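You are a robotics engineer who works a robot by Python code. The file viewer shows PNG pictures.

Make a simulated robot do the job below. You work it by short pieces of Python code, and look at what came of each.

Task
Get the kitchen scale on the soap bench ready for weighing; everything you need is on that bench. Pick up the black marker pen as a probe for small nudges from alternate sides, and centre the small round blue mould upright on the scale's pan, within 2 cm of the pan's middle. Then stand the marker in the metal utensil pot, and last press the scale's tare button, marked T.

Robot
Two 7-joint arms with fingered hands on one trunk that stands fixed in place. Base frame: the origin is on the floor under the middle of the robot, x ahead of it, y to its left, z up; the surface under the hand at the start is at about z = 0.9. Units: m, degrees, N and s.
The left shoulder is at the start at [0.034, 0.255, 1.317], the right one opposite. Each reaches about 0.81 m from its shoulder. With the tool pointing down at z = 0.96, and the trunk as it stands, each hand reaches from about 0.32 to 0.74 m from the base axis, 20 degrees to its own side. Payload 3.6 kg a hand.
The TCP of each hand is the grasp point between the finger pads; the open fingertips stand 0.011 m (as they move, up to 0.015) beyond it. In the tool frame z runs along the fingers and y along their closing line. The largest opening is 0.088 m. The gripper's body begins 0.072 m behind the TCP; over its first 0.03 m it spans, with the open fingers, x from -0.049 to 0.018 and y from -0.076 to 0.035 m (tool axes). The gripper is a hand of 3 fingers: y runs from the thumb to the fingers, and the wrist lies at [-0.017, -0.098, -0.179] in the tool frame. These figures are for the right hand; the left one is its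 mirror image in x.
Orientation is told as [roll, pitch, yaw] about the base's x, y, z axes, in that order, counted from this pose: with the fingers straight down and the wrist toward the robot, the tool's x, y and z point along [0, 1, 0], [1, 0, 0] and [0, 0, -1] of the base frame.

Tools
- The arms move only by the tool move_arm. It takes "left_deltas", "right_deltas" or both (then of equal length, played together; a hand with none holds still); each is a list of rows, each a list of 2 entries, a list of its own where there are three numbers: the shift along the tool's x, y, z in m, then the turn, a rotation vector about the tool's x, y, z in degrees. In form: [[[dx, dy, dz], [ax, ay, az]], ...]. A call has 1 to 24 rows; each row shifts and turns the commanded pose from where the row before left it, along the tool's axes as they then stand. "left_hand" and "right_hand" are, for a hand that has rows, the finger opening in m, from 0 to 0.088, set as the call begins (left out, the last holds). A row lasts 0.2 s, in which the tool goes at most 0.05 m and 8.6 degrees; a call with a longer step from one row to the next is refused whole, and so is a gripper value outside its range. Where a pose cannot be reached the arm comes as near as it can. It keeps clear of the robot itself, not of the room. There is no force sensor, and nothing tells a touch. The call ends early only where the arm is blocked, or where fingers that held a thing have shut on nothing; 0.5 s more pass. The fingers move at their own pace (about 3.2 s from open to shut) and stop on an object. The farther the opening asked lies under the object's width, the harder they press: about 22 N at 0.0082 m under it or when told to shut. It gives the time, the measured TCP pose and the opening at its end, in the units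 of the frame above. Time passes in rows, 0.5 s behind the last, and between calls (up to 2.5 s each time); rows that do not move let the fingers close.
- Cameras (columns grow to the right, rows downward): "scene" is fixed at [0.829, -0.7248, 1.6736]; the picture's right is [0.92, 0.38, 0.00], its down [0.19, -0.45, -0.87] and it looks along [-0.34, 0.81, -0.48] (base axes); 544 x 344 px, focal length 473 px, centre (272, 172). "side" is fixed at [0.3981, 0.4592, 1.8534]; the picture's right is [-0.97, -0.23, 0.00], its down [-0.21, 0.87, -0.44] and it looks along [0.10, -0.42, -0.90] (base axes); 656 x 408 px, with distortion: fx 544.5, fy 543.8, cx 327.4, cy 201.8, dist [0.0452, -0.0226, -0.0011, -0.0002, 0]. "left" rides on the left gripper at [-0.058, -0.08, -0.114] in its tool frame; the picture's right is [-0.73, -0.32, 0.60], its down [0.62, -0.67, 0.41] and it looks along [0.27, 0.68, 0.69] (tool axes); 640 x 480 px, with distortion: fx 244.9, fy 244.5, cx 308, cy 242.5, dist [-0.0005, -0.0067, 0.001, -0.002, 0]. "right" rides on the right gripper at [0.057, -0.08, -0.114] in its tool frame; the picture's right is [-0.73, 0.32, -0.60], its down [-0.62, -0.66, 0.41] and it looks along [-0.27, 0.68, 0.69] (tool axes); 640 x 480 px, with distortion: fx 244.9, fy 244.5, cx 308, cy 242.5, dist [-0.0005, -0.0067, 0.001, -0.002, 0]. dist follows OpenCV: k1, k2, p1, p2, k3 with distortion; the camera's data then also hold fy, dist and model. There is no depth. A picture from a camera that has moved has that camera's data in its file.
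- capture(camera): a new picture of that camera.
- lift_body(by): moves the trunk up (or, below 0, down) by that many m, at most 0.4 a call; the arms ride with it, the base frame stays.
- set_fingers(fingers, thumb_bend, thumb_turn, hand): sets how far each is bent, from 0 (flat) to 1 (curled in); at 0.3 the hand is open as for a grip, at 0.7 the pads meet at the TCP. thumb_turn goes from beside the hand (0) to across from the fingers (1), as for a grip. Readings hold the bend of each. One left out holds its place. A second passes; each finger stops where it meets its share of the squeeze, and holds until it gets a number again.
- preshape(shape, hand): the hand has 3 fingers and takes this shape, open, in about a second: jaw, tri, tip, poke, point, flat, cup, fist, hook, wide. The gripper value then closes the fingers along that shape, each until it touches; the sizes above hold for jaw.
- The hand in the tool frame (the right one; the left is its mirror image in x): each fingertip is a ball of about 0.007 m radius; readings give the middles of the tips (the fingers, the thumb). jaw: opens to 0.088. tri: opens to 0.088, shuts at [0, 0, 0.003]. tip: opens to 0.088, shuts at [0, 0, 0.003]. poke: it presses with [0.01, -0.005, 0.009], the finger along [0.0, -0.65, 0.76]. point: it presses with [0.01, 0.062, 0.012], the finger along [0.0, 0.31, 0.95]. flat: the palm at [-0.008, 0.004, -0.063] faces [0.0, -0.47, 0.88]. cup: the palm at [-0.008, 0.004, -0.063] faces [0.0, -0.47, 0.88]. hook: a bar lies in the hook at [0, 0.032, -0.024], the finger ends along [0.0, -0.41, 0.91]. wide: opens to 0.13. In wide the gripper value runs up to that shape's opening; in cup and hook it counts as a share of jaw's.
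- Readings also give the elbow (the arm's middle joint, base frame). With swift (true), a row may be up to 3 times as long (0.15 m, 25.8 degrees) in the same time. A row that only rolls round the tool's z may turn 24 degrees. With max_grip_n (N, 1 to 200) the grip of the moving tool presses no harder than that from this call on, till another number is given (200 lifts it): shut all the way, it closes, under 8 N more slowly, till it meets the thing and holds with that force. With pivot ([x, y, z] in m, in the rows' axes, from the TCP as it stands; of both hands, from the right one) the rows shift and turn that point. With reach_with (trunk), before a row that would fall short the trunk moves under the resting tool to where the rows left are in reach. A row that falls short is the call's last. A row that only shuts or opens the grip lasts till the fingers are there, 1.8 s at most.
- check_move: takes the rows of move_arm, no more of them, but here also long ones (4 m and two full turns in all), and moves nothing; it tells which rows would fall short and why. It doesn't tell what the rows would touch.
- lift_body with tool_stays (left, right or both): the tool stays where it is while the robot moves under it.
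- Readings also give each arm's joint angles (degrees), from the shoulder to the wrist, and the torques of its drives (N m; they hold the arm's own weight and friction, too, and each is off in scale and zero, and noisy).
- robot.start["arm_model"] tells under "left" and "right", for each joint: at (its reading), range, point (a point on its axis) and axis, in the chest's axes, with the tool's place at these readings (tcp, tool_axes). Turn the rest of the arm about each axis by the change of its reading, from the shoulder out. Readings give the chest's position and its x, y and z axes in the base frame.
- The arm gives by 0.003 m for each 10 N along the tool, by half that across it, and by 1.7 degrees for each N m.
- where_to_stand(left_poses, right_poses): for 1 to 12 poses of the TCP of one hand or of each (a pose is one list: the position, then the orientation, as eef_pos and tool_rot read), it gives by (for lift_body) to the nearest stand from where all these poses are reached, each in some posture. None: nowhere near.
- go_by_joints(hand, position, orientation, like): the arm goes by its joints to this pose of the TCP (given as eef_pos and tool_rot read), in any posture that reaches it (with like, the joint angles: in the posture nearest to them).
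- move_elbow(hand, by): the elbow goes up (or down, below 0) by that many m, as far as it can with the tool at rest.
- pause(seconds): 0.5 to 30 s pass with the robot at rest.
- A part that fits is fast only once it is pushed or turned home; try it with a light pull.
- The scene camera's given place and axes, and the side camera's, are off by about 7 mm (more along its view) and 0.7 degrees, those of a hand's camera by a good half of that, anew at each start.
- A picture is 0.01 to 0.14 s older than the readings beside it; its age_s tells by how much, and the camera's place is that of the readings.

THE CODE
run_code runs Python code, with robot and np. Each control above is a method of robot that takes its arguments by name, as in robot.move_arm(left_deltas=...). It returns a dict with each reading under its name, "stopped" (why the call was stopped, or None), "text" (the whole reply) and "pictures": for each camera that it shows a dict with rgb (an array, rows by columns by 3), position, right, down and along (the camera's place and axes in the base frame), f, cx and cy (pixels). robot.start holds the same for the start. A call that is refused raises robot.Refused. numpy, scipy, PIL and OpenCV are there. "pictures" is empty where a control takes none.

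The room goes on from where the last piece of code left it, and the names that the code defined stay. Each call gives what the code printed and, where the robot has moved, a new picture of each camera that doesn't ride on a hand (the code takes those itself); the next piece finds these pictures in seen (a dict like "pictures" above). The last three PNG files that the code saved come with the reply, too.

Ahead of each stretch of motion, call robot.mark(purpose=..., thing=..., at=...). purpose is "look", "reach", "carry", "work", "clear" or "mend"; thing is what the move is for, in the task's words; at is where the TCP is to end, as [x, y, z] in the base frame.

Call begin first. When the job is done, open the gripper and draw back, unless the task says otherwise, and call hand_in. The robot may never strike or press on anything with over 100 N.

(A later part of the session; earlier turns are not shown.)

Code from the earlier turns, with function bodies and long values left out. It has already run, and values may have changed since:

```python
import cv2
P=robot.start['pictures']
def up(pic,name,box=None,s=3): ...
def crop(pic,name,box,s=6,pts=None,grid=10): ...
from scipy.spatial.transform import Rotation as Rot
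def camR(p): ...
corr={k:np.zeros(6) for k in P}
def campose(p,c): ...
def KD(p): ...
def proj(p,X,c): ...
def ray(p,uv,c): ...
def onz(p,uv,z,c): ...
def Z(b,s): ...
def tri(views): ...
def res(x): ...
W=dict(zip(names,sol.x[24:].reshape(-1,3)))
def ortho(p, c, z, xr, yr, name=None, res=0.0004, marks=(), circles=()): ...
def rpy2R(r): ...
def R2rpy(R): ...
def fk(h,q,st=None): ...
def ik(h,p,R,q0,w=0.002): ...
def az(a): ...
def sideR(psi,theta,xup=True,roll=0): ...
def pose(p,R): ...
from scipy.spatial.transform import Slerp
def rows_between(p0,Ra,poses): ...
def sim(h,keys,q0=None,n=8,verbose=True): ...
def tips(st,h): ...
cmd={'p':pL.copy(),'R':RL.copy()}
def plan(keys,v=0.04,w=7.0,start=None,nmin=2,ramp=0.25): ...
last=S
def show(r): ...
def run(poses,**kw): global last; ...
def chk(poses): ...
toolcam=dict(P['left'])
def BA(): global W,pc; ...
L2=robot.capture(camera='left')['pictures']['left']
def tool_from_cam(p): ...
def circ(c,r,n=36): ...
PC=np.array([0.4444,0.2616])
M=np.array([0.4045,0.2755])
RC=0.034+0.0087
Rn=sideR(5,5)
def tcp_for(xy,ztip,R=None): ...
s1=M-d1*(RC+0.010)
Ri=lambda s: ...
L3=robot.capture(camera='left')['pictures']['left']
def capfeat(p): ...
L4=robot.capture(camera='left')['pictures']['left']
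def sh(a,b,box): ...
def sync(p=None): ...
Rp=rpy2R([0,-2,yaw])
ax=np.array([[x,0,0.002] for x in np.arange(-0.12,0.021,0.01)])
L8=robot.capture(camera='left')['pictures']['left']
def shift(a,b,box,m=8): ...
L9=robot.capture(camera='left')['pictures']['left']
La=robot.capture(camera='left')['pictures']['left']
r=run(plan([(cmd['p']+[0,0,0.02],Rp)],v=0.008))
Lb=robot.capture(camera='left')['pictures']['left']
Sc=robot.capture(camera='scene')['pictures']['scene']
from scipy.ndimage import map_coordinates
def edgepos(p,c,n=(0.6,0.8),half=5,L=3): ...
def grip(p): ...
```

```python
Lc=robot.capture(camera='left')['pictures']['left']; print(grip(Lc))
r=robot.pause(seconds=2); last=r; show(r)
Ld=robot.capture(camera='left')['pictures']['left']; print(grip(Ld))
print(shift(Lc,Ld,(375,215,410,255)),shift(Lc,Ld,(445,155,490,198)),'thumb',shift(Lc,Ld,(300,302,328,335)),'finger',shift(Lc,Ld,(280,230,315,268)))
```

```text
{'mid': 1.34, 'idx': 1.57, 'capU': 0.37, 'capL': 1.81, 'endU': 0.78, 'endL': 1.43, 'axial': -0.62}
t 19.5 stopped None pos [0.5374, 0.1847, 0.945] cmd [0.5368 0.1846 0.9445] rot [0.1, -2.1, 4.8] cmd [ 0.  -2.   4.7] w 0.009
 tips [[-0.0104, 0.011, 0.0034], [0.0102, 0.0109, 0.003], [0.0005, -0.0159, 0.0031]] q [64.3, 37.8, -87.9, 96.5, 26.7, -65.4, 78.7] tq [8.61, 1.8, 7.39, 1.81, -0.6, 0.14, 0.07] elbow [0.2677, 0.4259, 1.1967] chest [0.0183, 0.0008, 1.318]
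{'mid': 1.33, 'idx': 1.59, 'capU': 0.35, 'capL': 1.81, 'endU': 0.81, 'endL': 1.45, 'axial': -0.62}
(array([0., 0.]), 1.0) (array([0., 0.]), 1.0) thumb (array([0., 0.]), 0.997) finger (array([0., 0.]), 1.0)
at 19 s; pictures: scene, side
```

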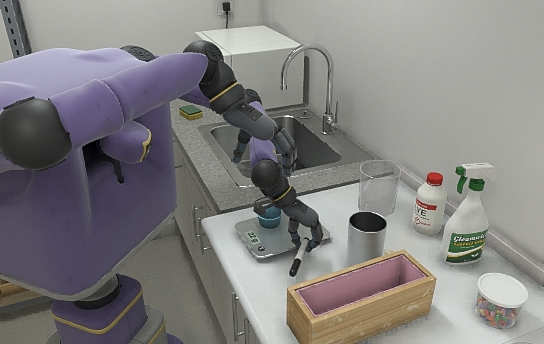

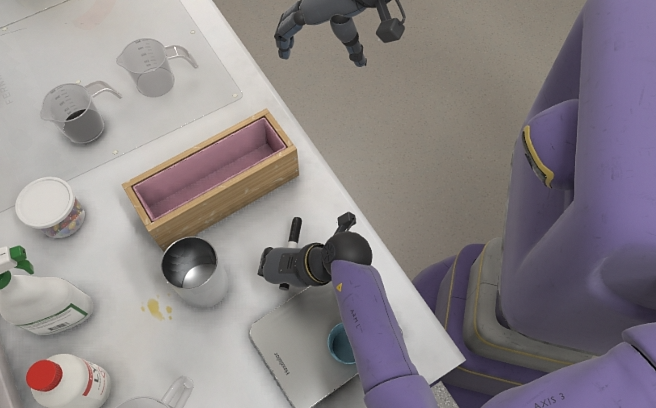

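```python
TIP=np.array([-0.110,-0.0025,0.005])
sl=Slerp([0,1],Rot.from_matrix([Rp,Rn])); Ri=lambda s:sl(s).as_matrix()
print(np.degrees(Rot.from_matrix(Rp.T@Rn).magnitude()))
pl=plan([([0.495,0.235,1.055],Ri(0.5))],v=0.02,w=5.5)
pl2=plan([([0.435,0.285,1.09],Ri(0.77)),(tcp_for(s1,0.968),Rn)],v=0.02,w=5.5,start=pl[-1])
for p,R in pl+pl2: print(np.round(p,3),'tip',np.round(p+R@TIP,3),'cam',np.round(p+R@toolcam['position'],3))
t=robot.check_move(left_deltas=rows_between(cmd['p'],cmd['R'],(pl+pl2)[1::2]))['text']; print(len(pl),len(pl2),t)
assert t.startswith('every row')
r=run(pl)
Le=robot.capture(camera='left')['pictures']['left']; print(grip(Ld)); print(grip(Le))
crop(Le,'b.png',(260,150,510,360),s=4,pts=proj(toolcam,np.r_[ax,last['left_fingertips']],corr['left']))
```

```text
115.88506983846068
[0.536 0.186 0.947] tip [0.541 0.076 0.94 ] cam [0.455 0.121 1.056]
[0.534 0.188 0.952] tip [0.536 0.078 0.942] cam [0.449 0.123 1.057]
[0.531 0.191 0.96 ] tip [0.529 0.082 0.945] cam [0.44  0.125 1.059]
[0.527 0.196 0.97 ] tip [0.52  0.088 0.949] cam [0.428 0.13  1.061]
[0.523 0.201 0.98 ] tip [0.512 0.095 0.952] cam [0.416 0.135 1.062]
[0.52  0.205 0.99 ] tip [0.504 0.102 0.956] cam [0.405 0.141 1.064]
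[0.516 0.21  1.   ] tip [0.496 0.109 0.959] cam [0.395 0.149 1.065]
[0.512 0.214 1.01 ] tip [0.489 0.118 0.963] cam [0.385 0.157 1.066]
[0.508 0.219 1.02 ] tip [0.482 0.126 0.966] cam [0.376 0.165 1.067]
[0.504 0.224 1.03 ] tip [0.476 0.136 0.97 ] cam [0.367 0.175 1.067]
[0.501 0.228 1.04 ] tip [0.47  0.146 0.974] cam [0.359 0.186 1.068]
[0.498 0.232 1.047] tip [0.466 0.153 0.977] cam [0.354 0.194 1.069]
[0.496 0.234 1.052] tip [0.464 0.159 0.979] cam [0.351 0.2   1.07 ]
[0.495 0.235 1.055] tip [0.463 0.161 0.98 ] cam [0.349 0.203 1.07 ]
[0.493 0.237 1.058] tip [0.46  0.165 0.981] cam [0.346 0.207 1.071]
[0.487 0.242 1.062] tip [0.455 0.173 0.983] cam [0.34  0.215 1.071]
[0.48  0.249 1.069] tip [0.447 0.184 0.986] cam [0.331 0.228 1.072]
[0.47  0.257 1.077] tip [0.438 0.2   0.989] cam [0.32  0.245 1.072]
[0.46  0.266 1.083] tip [0.429 0.215 0.99 ] cam [0.31  0.262 1.071]
[0.45  0.274 1.088] tip [0.421 0.23  0.991] cam [0.301 0.279 1.068]
[0.439 0.282 1.09 ] tip [0.413 0.245 0.989] cam [0.292 0.297 1.064]
[0.429 0.289 1.09 ] tip [0.405 0.26  0.986] cam [0.284 0.314 1.059]
[0.419 0.296 1.089] tip [0.399 0.274 0.983] cam [0.277 0.331 1.053]
[0.409 0.303 1.088] tip [0.392 0.289 0.98 ] cam [0.271 0.348 1.048]
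[0.398 0.31  1.085] tip [0.386 0.302 0.976] cam [0.265 0.365 1.041]
[0.391 0.315 1.082] tip [0.382 0.312 0.972] cam [0.261 0.377 1.036]
[0.385 0.318 1.079] tip [0.379 0.319 0.97 ] cam [0.259 0.385 1.033]
[0.383 0.32  1.078] tip [0.378 0.322 0.968] cam [0.258 0.389 1.031]
14 14 every row is in reach
left fingertips at the last pose, as now bent (base frame): [[0.386, 0.308, 1.068], [0.388, 0.309, 1.088], [0.384, 0.335, 1.079]]
t 23.0 stopped None pos [0.4943, 0.237, 1.0565] cmd [0.495 0.235 1.055] rot [42.9, -19.2, -40.7] cmd [ 43.  -19.2 -40.6] w 0.0089
 tips [[-0.0104, 0.011, 0.0034], [0.0102, 0.0109, 0.003], [0.0005, -0.0159, 0.0031]] q [72.5, 56.9, -101.3, 126.8, -9.7, -65.8, 54.2] tq [6.83, 1.6, 7.0, 1.58, -0.75, -0.13, 0.05] elbow [0.2136, 0.5013, 1.2468] chest [0.0187, 0.0006, 1.3174]
{'mid': 1.33, 'idx': 1.59, 'capU': 0.35, 'capL': 1.81, 'endU': 0.81, 'endL': 1.45, 'axial': -0.62}
{'mid': 1.28, 'idx': 1.6, 'capU': 3.0, 'capL': 1.98, 'endU': 0.62, 'endL': 1.69, 'axial': -0.65}
at 23 s; pictures: scene, side, b.png
```

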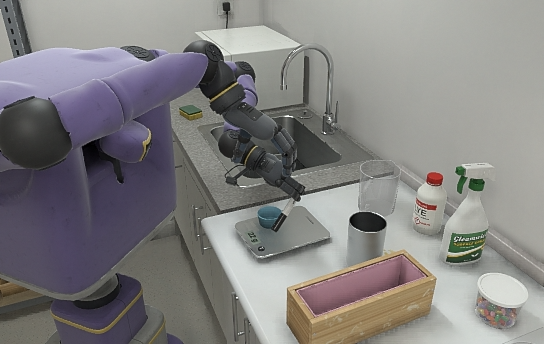

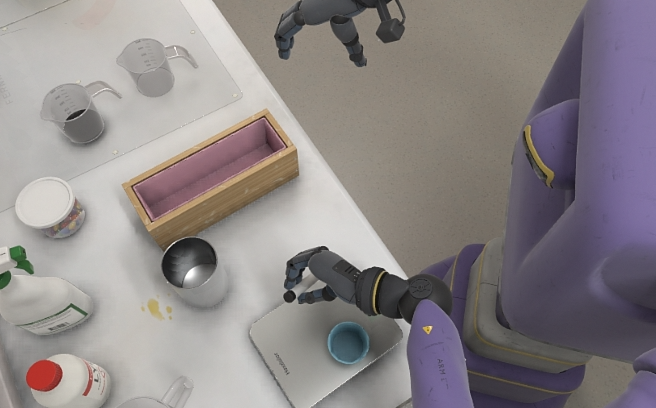

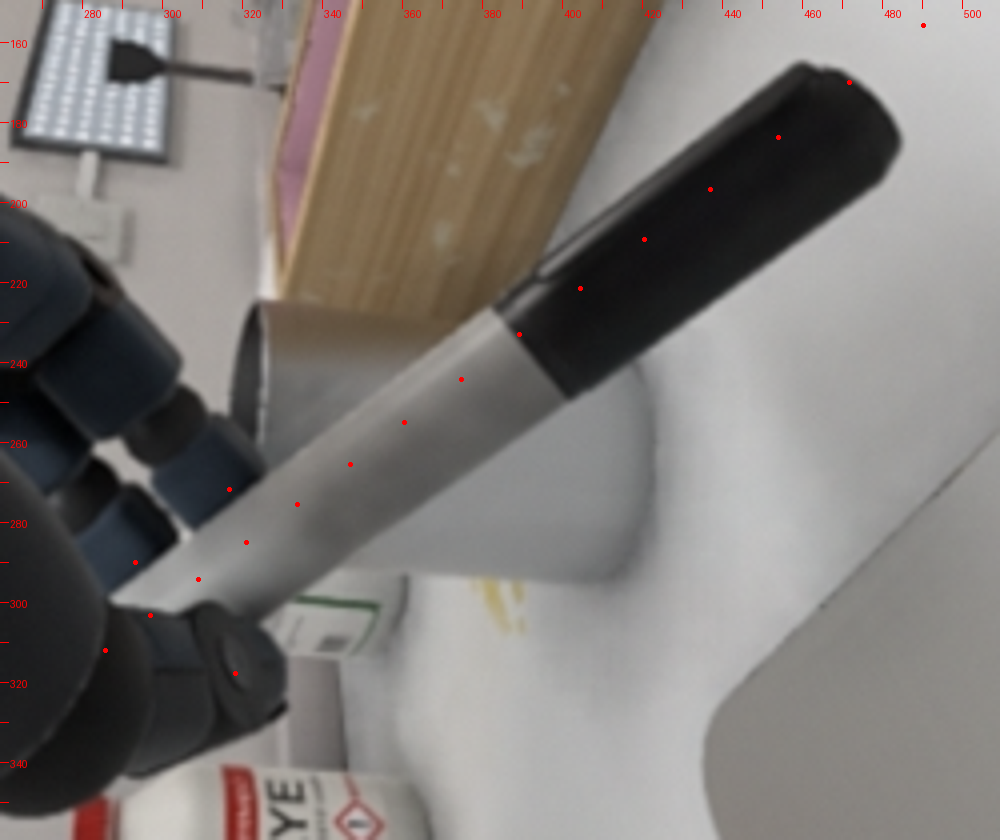

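```python
ZP=0.9187; ZR=0.951; ZT=0.932
pl=plan([([0.435,0.285,1.09],Ri(0.77)),(tcp_for(s1,0.968),Rn)],v=0.02,w=5.5)
pl=pl[:-2]+[(tcp_for(s1,z),Rn) for z in (0.966,0.954,0.943,0.935,ZT)]
t=robot.check_move(left_deltas=rows_between(cmd['p'],cmd['R'],pl))['text']; print(len(pl),t)
assert t.startswith('every row')
robot.mark(purpose='carry',thing='black marker pen',at=tcp_for(s1,ZT).tolist())
r=run(pl)
def look(Mxy):
    l=robot.capture(camera='left')['pictures']['left']; s=robot.capture(camera='scene')['pictures']['scene']; d=robot.capture(camera='side')['pictures']['side']
    t_,R=tool_from_cam(l); tip=t_+R@TIP; print('tip',tip,grip(l))
    pts=np.r_[circ([*Mxy,ZR],0.034,24),[tip],[[*PC,ZP]],[W['T']]]
    crop(l,'a.png',(260,60,640,400),s=3,pts=proj(l,np.r_[pts,circ([*Mxy,ZP],0.028,24)],corr['left']))
    crop(s,'b.png',(215,150,345,270),s=7,pts=proj(s,pts,corr['scene']))
    crop(d,'c.png',(240,255,420,408),s=6,pts=proj(d,pts,corr['side']))
    return l,s,d
lf,sc,sd=look(M)
```

```text
17 every row is in reach
left fingertips at the last pose, as now bent (base frame): [[0.386, 0.309, 1.032], [0.388, 0.309, 1.052], [0.385, 0.336, 1.043]]
t 26.9 stopped None pos [0.3825, 0.3195, 1.0413] cmd [0.3829 0.3198 1.042 ] rot [85.0, -0.3, -84.9] cmd [ 85.   0. -85.] w 0.0089
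 tips [[-0.0104, 0.011, 0.0034], [0.0102, 0.0109, 0.003], [0.0005, -0.0159, 0.0031]] q [58.0, 85.2, -113.3, 125.7, -94.7, -44.3, 64.3] tq [3.16, 6.68, 4.83, 2.96, -0.44, -0.57, 0.09] elbow [0.0691, 0.5619, 1.2813] chest [0.0166, 0.0021, 1.3185]
tip [0.3791 0.3221 0.9316] {'mid': 1.36, 'idx': 1.46, 'capU': -0.21, 'capL': 1.43, 'endU': 5.54, 'endL': -0.09, 'axial': -0.66}
at 27 s; pictures: scene, side, a.png, b.png, c.png
```

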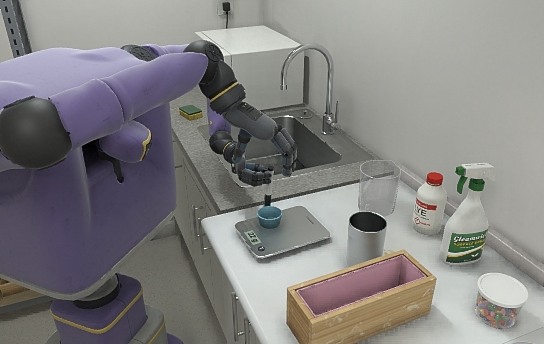

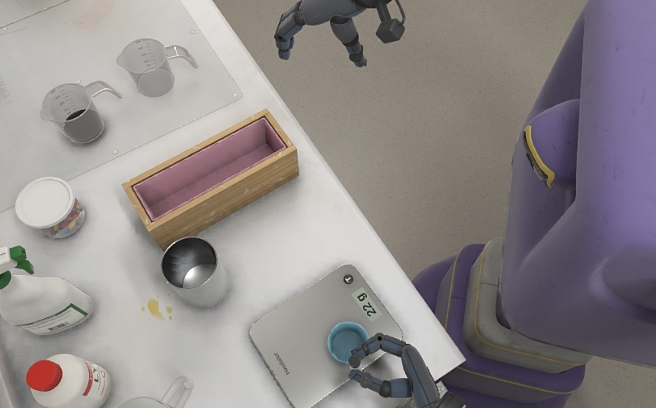

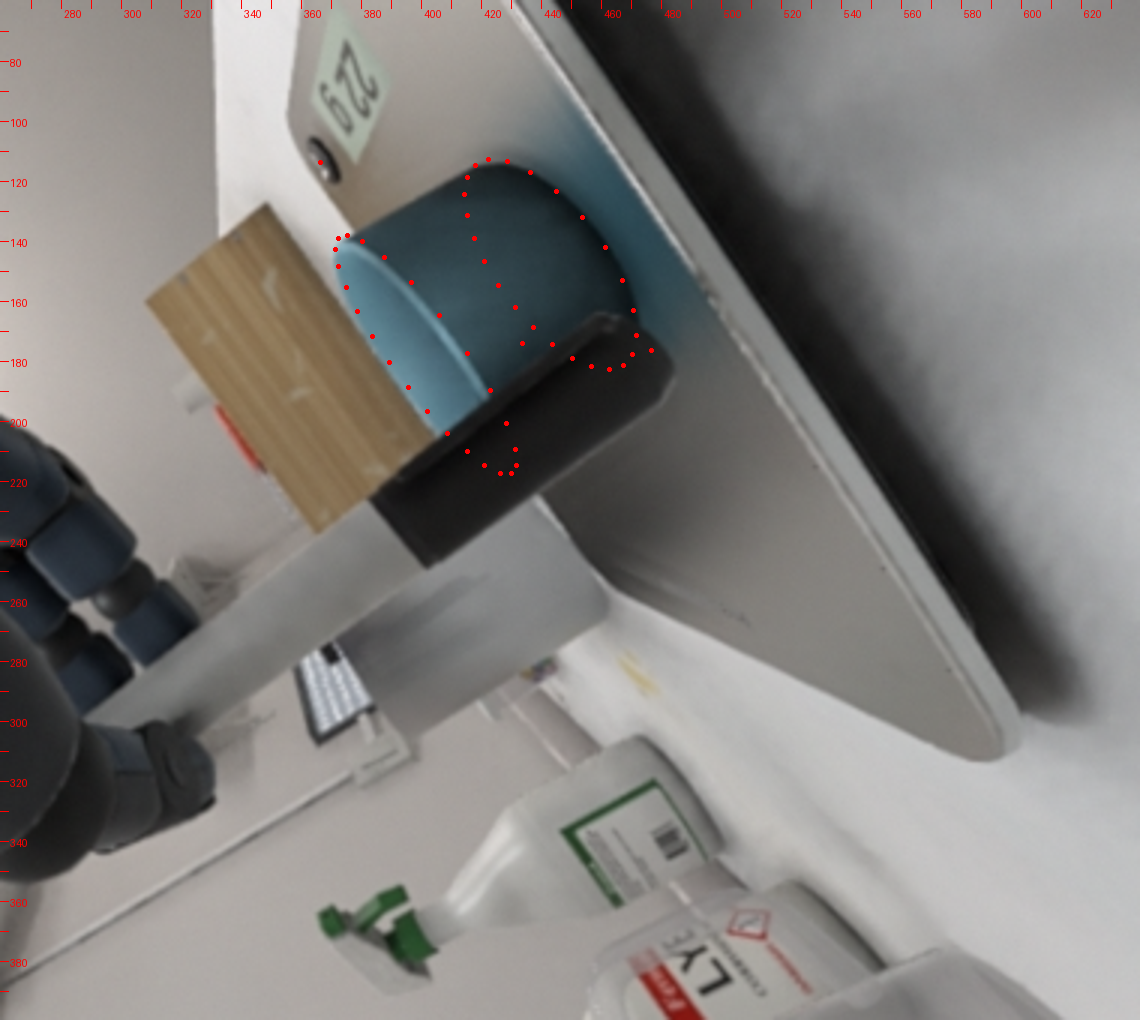

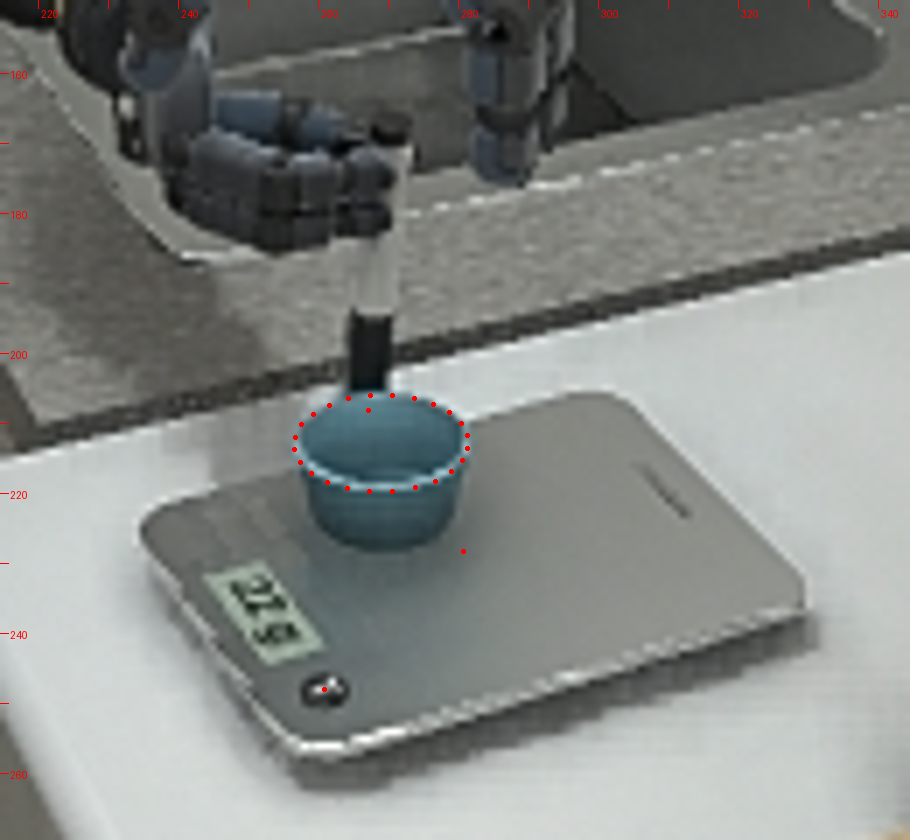

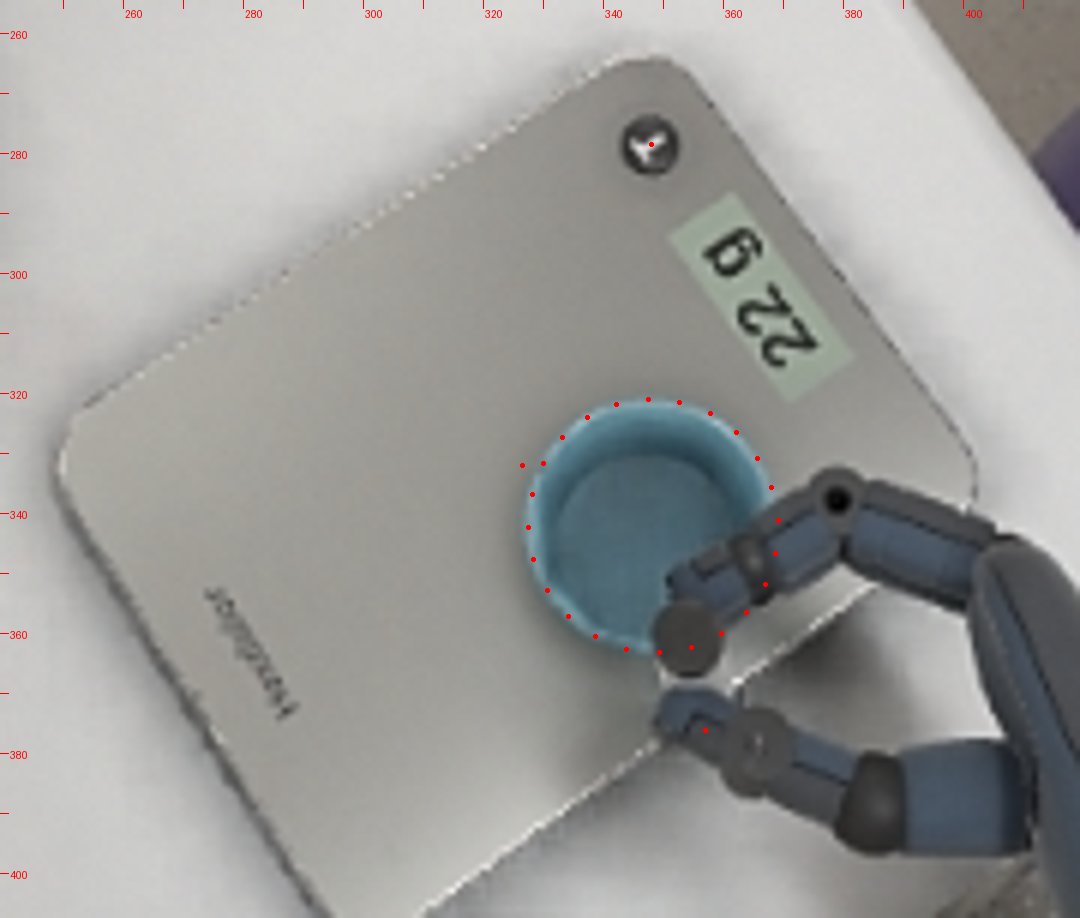

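```python
def mouldfit(p,c,M0):
    a=p['rgb'].astype(float); a=cv2.GaussianBlur(a,(0,0),0.6)
    blue=((a[...,1]-a[...,0])>20)&((a[...,2]-a[...,0])>30)&((a[...,1]-a[...,0])>0.55*(a[...,2]-a[...,0]))
    grey=(np.abs(a[...,2]-a[...,0])<14)&(a.mean(2)>115)
    u0=proj(p,[[*M0,ZR]],c)[0].astype(int); x0,y0=u0-45; k=4
    wgt=cv2.resize((blue*1.0-grey*1.0)[y0:y0+90,x0:x0+90],None,fx=k,fy=k,interpolation=cv2.INTER_LINEAR)
    def sc_(m):
        uv=(proj(p,np.r_[circ([*m,ZR],0.034),circ([*m,ZP],0.028)],c)-[x0,y0]+0.5)*k-0.5
        im=np.zeros(wgt.shape,np.uint8); cv2.fillConvexPoly(im,cv2.convexHull(np.round(uv*16).astype(np.int32)),1,shift=4); return (im*wgt).sum()
    m=np.array(M0,float)
    for st,n in ((0.003,6),(0.0005,5)):
        cand=[m+st*np.array([i,j]) for i in range(-n,n+1) for j in range(-n,n+1)]; m=max(cand,key=sc_)
    return m
print(mouldfit(sd,corr['side'],M),mouldfit(sc,corr['scene'],M),mouldfit(P['side'],corr['side'],M))
def nudge(M,a,L,anext=None):
    d=az(a)[:2]; Mn=M+d*L
    n=int(np.ceil((L+0.009)/0.0045))
    xy=[M-d*RC+d*s for s in np.linspace(-0.009,L,n+1)[1:]]
    if anext is not None:
        xy+=[Mn-d*(RC+0.001),Mn-az(a+(anext-a)*0.03)[:2]*(RC+0.007)]
        for f,g in ((0.14,0.012),(0.32,0.013),(0.52,0.013),(0.72,0.013),(0.9,0.012),(1,0.009)):
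            xy.append(Mn-az(a+(anext-a)*f)[:2]*(RC+g))
    return [(tcp_for(p,ZT),Rn) for p in xy],Mn
pl,Mn=nudge(M,-62,0.016,33)
t=robot.check_move(left_deltas=rows_between(cmd['p'],cmd['R'],pl))['text']; print(len(pl),t)
assert t.startswith('every row')
robot.mark(purpose='work',thing='small round blue mould',at=pl[-1][0].tolist())
r=run(pl)
lf,sc,sd=look(Mn); print('pred',Mn,mouldfit(sd,corr['side'],Mn),mouldfit(sc,corr['scene'],Mn))
```

```text
[0.405 0.276] [0.4035 0.2785] [0.405 0.276]
14 every row is in reach
left fingertips at the last pose, as now bent (base frame): [[0.375, 0.22, 1.032], [0.376, 0.22, 1.052], [0.373, 0.247, 1.043]]
t 30.2 stopped None pos [0.3714, 0.2303, 1.0433] cmd [0.3718 0.231  1.042 ] rot [85.0, -0.3, -84.8] cmd [ 85.   0. -85.] w 0.0089
 tips [[-0.0104, 0.011, 0.0034], [0.0102, 0.0109, 0.003], [0.0005, -0.0159, 0.0031]] q [58.5, 72.3, -117.2, 133.9, -75.2, -52.5, 38.5] tq [3.88, 4.97, 4.17, 4.64, -0.8, -0.34, 0.09] elbow [0.1248, 0.5434, 1.2378] chest [0.0178, 0.0012, 1.3156]
tip [0.3681 0.2336 0.9316] {'mid': 1.32, 'idx': 1.55, 'capU': -0.09, 'capL': 1.5, 'endU': -0.21, 'endL': 1.09, 'axial': -0.8}
pred [0.412  0.2614] [0.411  0.2634] [0.41   0.2659]
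at 30 s; pictures: scene, side, a.png, b.png, c.png
```

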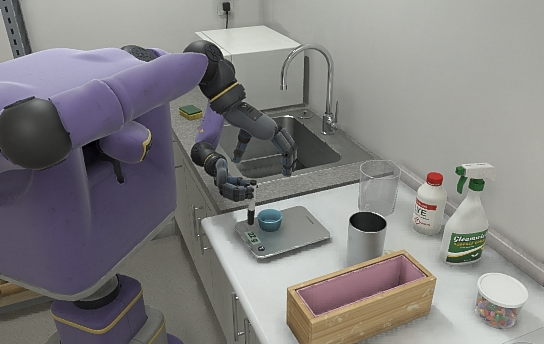

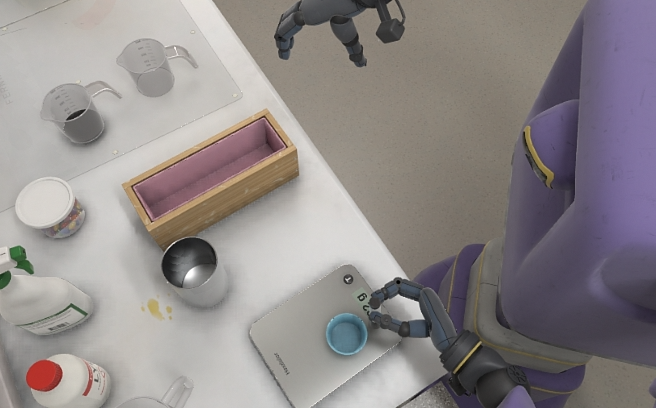

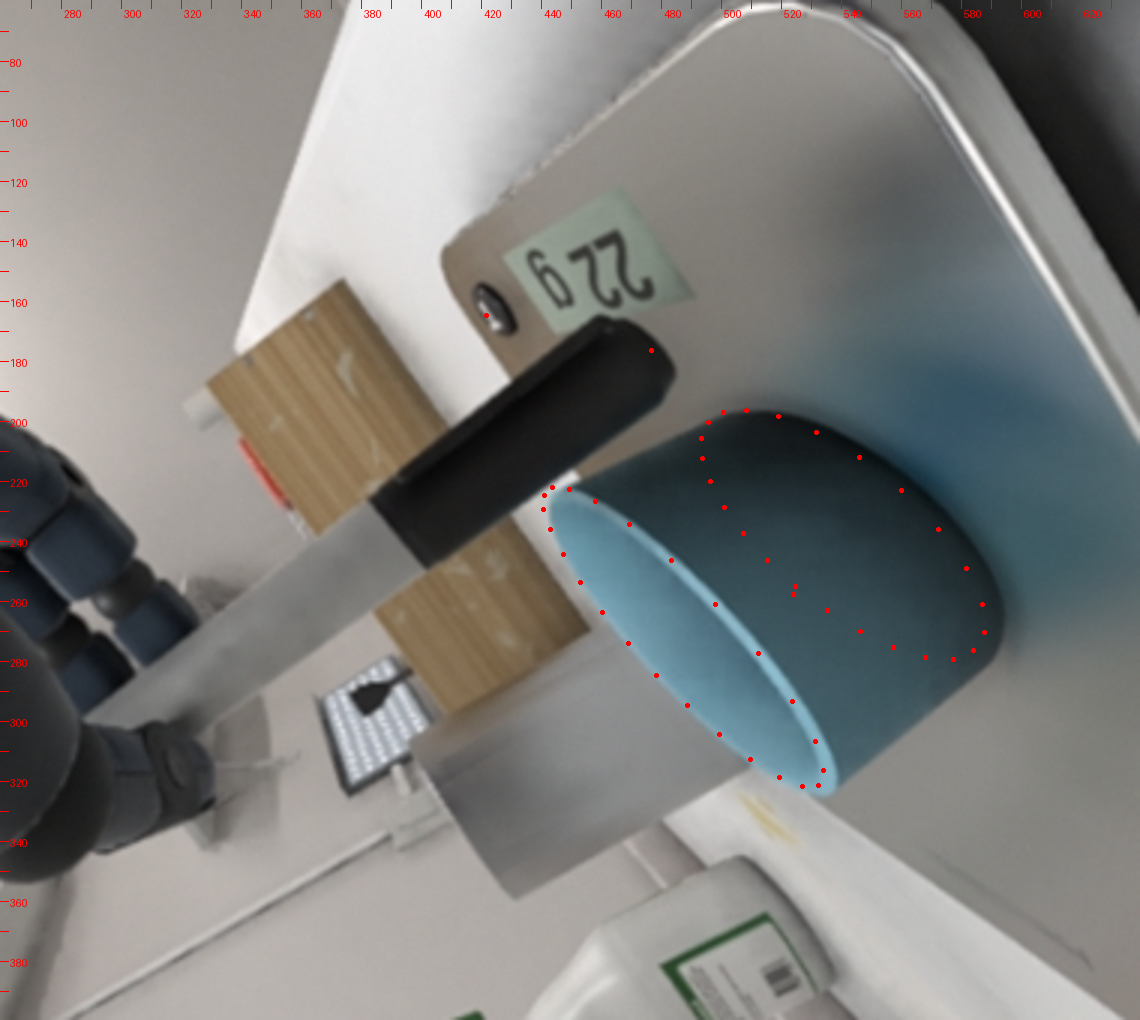

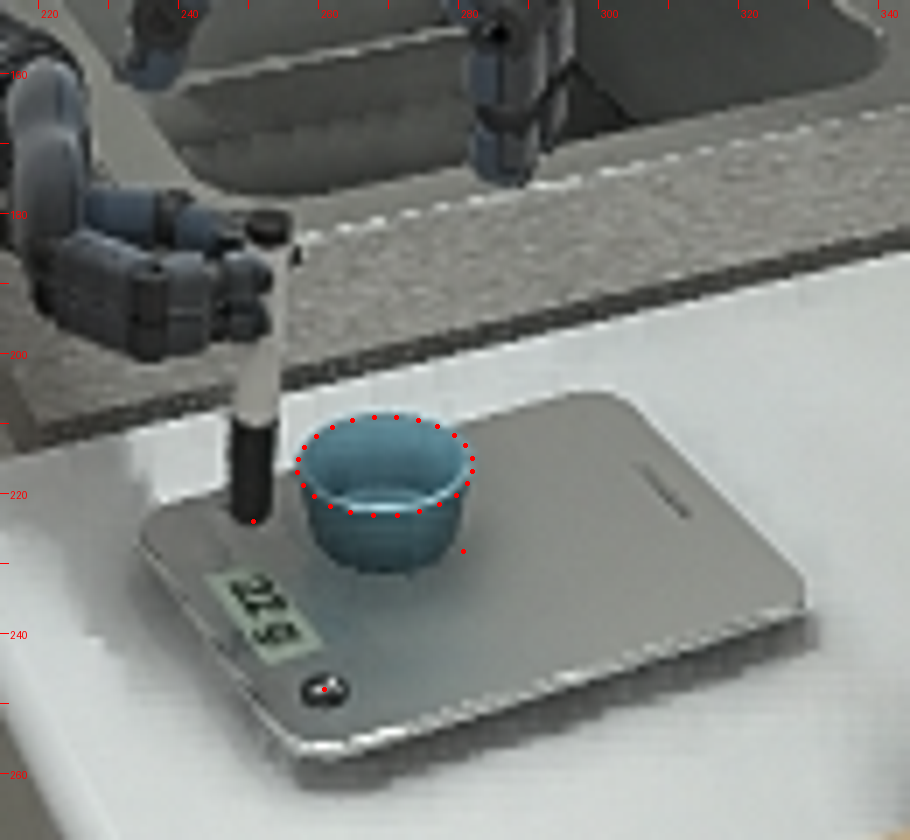

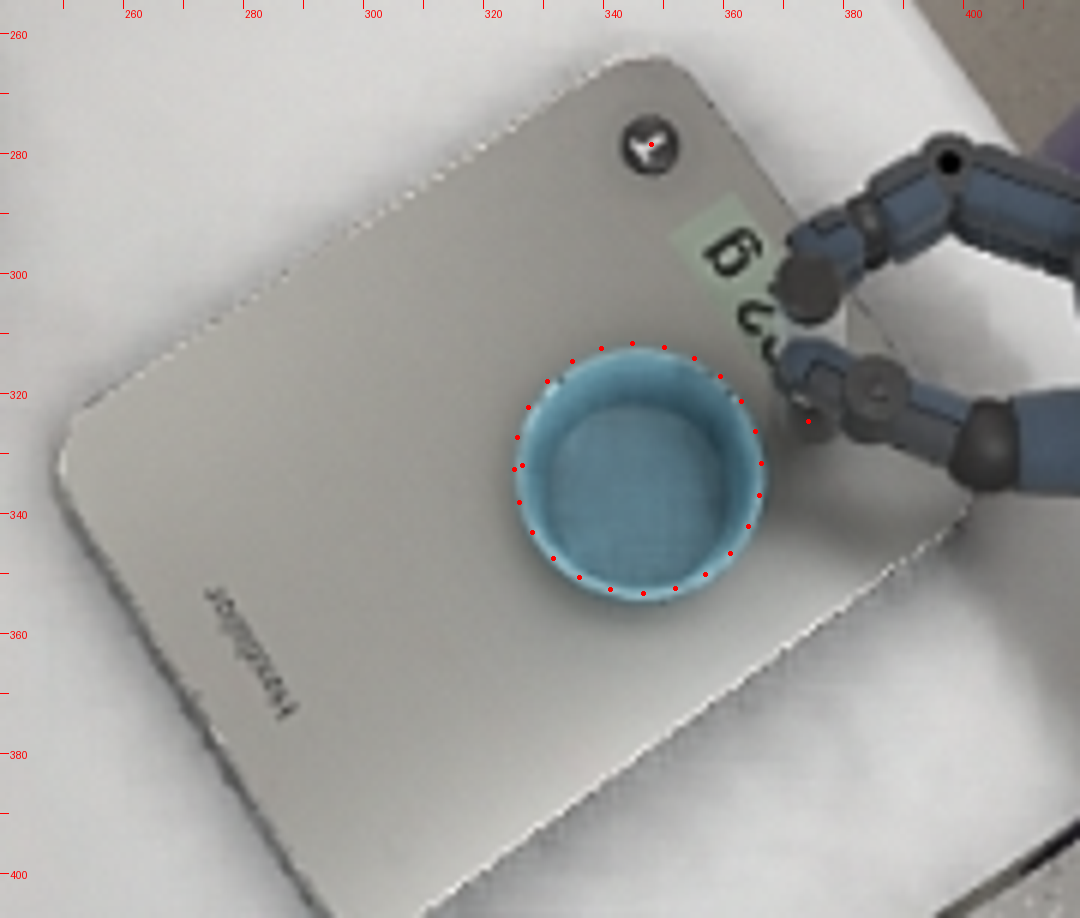

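```python
M=np.array([0.411,0.2634]); RC=0.0415
pl,Mn=nudge(M,33,0.017,-58)
t=robot.check_move(left_deltas=rows_between(cmd['p'],cmd['R'],pl))['text']; print(len(pl),t)
assert t.startswith('every row')
robot.mark(purpose='work',thing='small round blue mould',at=pl[-1][0].tolist())
r=run(pl)
lf,sc,sd=look(Mn); print('pred',Mn,mouldfit(sd,corr['side'],Mn),mouldfit(sc,corr['scene'],Mn))
```

```text
14 every row is in reach
left fingertips at the last pose, as now bent (base frame): [[0.404, 0.302, 1.032], [0.406, 0.302, 1.052], [0.403, 0.329, 1.043]]
t 33.3 stopped None pos [0.4019, 0.3132, 1.0408] cmd [0.4016 0.3133 1.042 ] rot [85.0, -0.4, -84.9] cmd [ 85.   0. -85.] w 0.0089
 tips [[-0.0104, 0.011, 0.0034], [0.0102, 0.0109, 0.003], [0.0005, -0.0159, 0.0031]] q [60.8, 82.8, -113.6, 124.3, -91.6, -42.9, 63.4] tq [3.49, 5.53, 4.95, 2.65, -0.29, -0.6, 0.04] elbow [0.0837, 0.5607, 1.2693] chest [0.0179, 0.0014, 1.3156]
tip [0.3959 0.3148 0.9311] {'mid': 1.33, 'idx': 1.47, 'capU': -0.12, 'capL': 1.51, 'endU': 5.7, 'endL': 0.13, 'axial': -0.79}
pred [0.4253 0.2727] [0.4253 0.2722] [0.4238 0.2752]
at 33 s; pictures: scene, side, a.png, b.png, c.png
```

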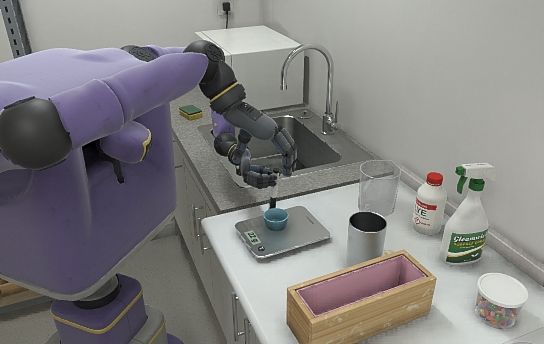

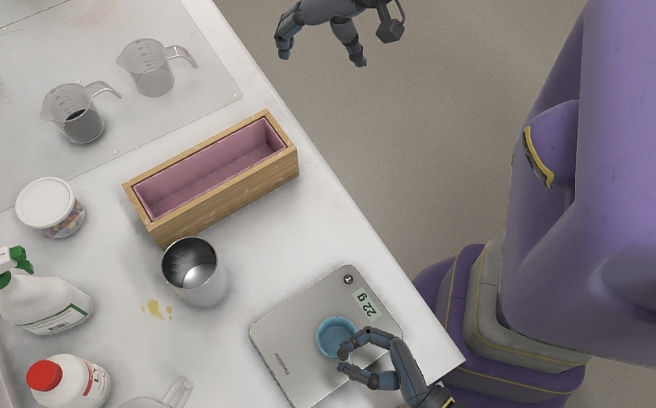

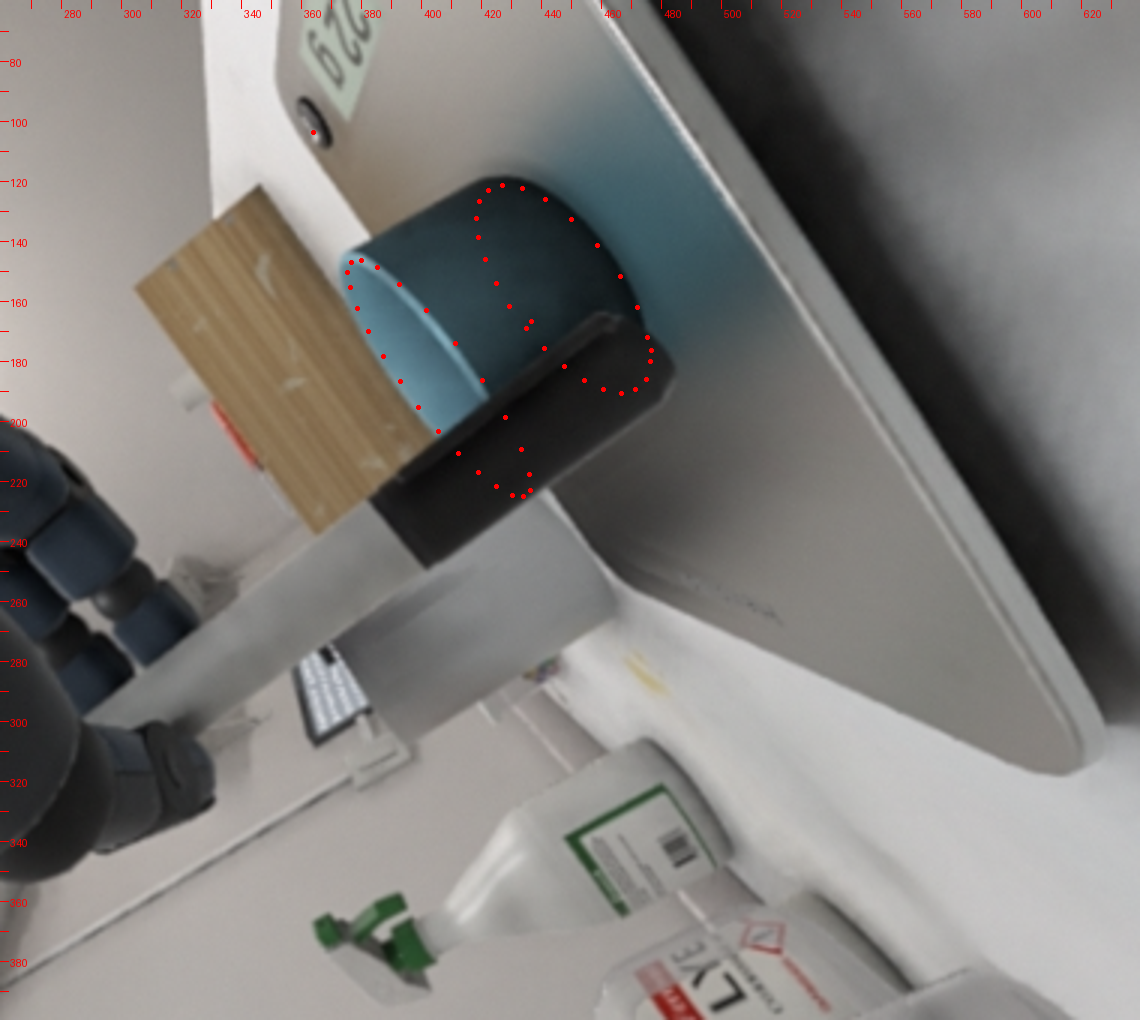

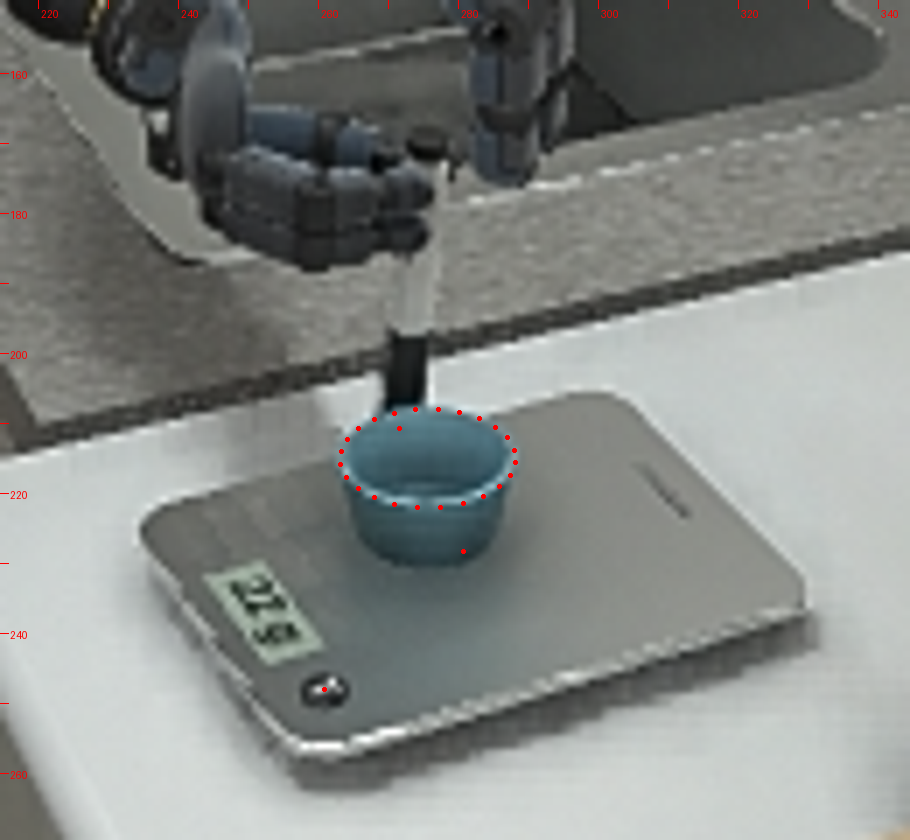

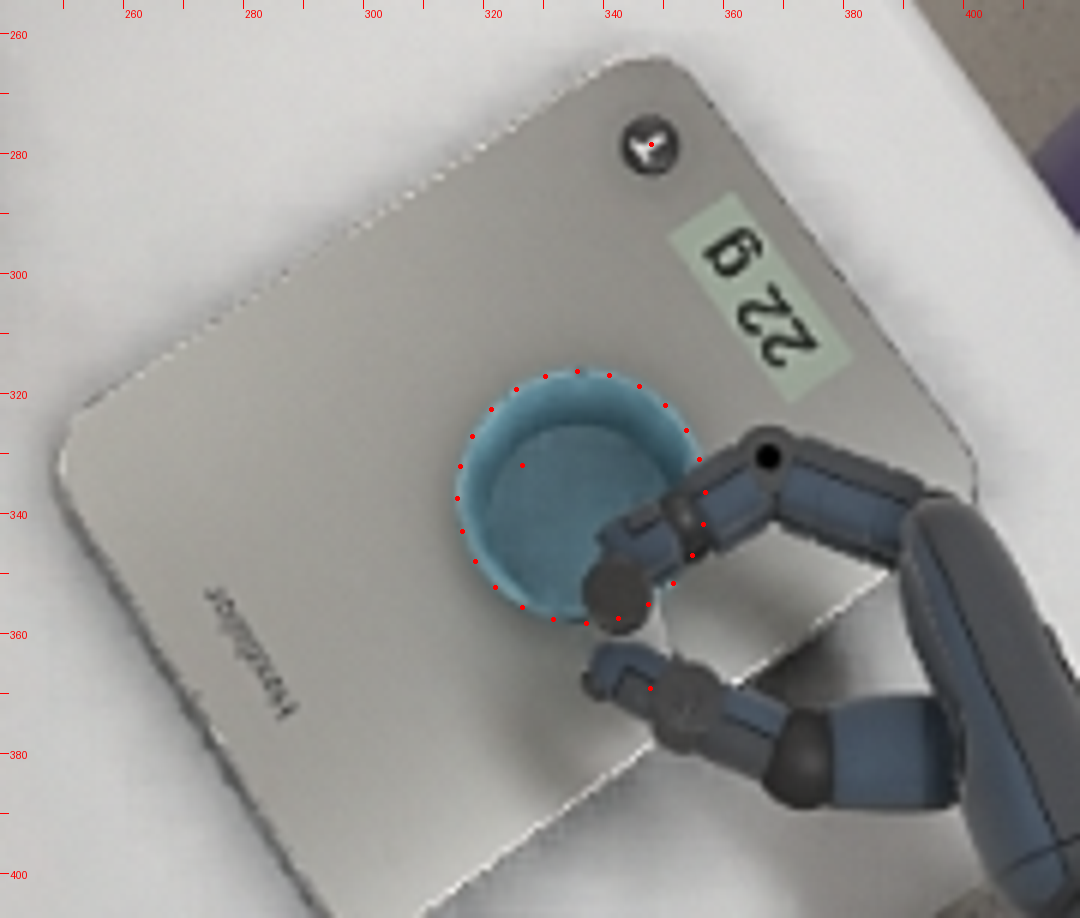

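```python
M=np.array([0.425,0.2725])
pl,Mn=nudge(M,-58,0.0175,30)
t=robot.check_move(left_deltas=rows_between(cmd['p'],cmd['R'],pl))['text']; print(len(pl),t)
assert t.startswith('every row')
robot.mark(purpose='work',thing='small round blue mould',at=pl[-1][0].tolist())
r=run(pl)
lf,sc,sd=look(Mn); print('pred',Mn,mouldfit(sd,corr['side'],Mn),mouldfit(sc,corr['scene'],Mn))
ortho(sd,corr['side'],ZP,(0.30,0.60),(0.11,0.41),'c.png',res=0.0003,marks=[PC]);
```

```text
14 every row is in reach
left fingertips at the last pose, as now bent (base frame): [[0.396, 0.219, 1.032], [0.398, 0.219, 1.052], [0.395, 0.246, 1.043]]
t 36.5 stopped None pos [0.3938, 0.2297, 1.0423] cmd [0.3937 0.2302 1.042 ] rot [85.4, -0.3, -85.2] cmd [ 85.   0. -85.] w 0.0089
 tips [[-0.0104, 0.011, 0.0034], [0.0102, 0.0109, 0.003], [0.0005, -0.0159, 0.0031]] q [59.2, 70.6, -114.6, 130.9, -73.7, -50.1, 39.9] tq [3.75, 4.21, 4.83, 3.57, -0.76, -0.37, 0.07] elbow [0.1369, 0.5386, 1.2382] chest [0.0176, 0.0014, 1.3168]
tip [0.3896 0.2318 0.9322] {'mid': 1.32, 'idx': 1.52, 'capU': -0.02, 'capL': 1.51, 'endU': -0.1, 'endL': 1.04, 'axial': -0.82}
pred [0.4343 0.2577] [0.4343 0.2577] [0.4328 0.2597]
at 36 s; pictures: scene, side, a.png, b.png, c.png
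```

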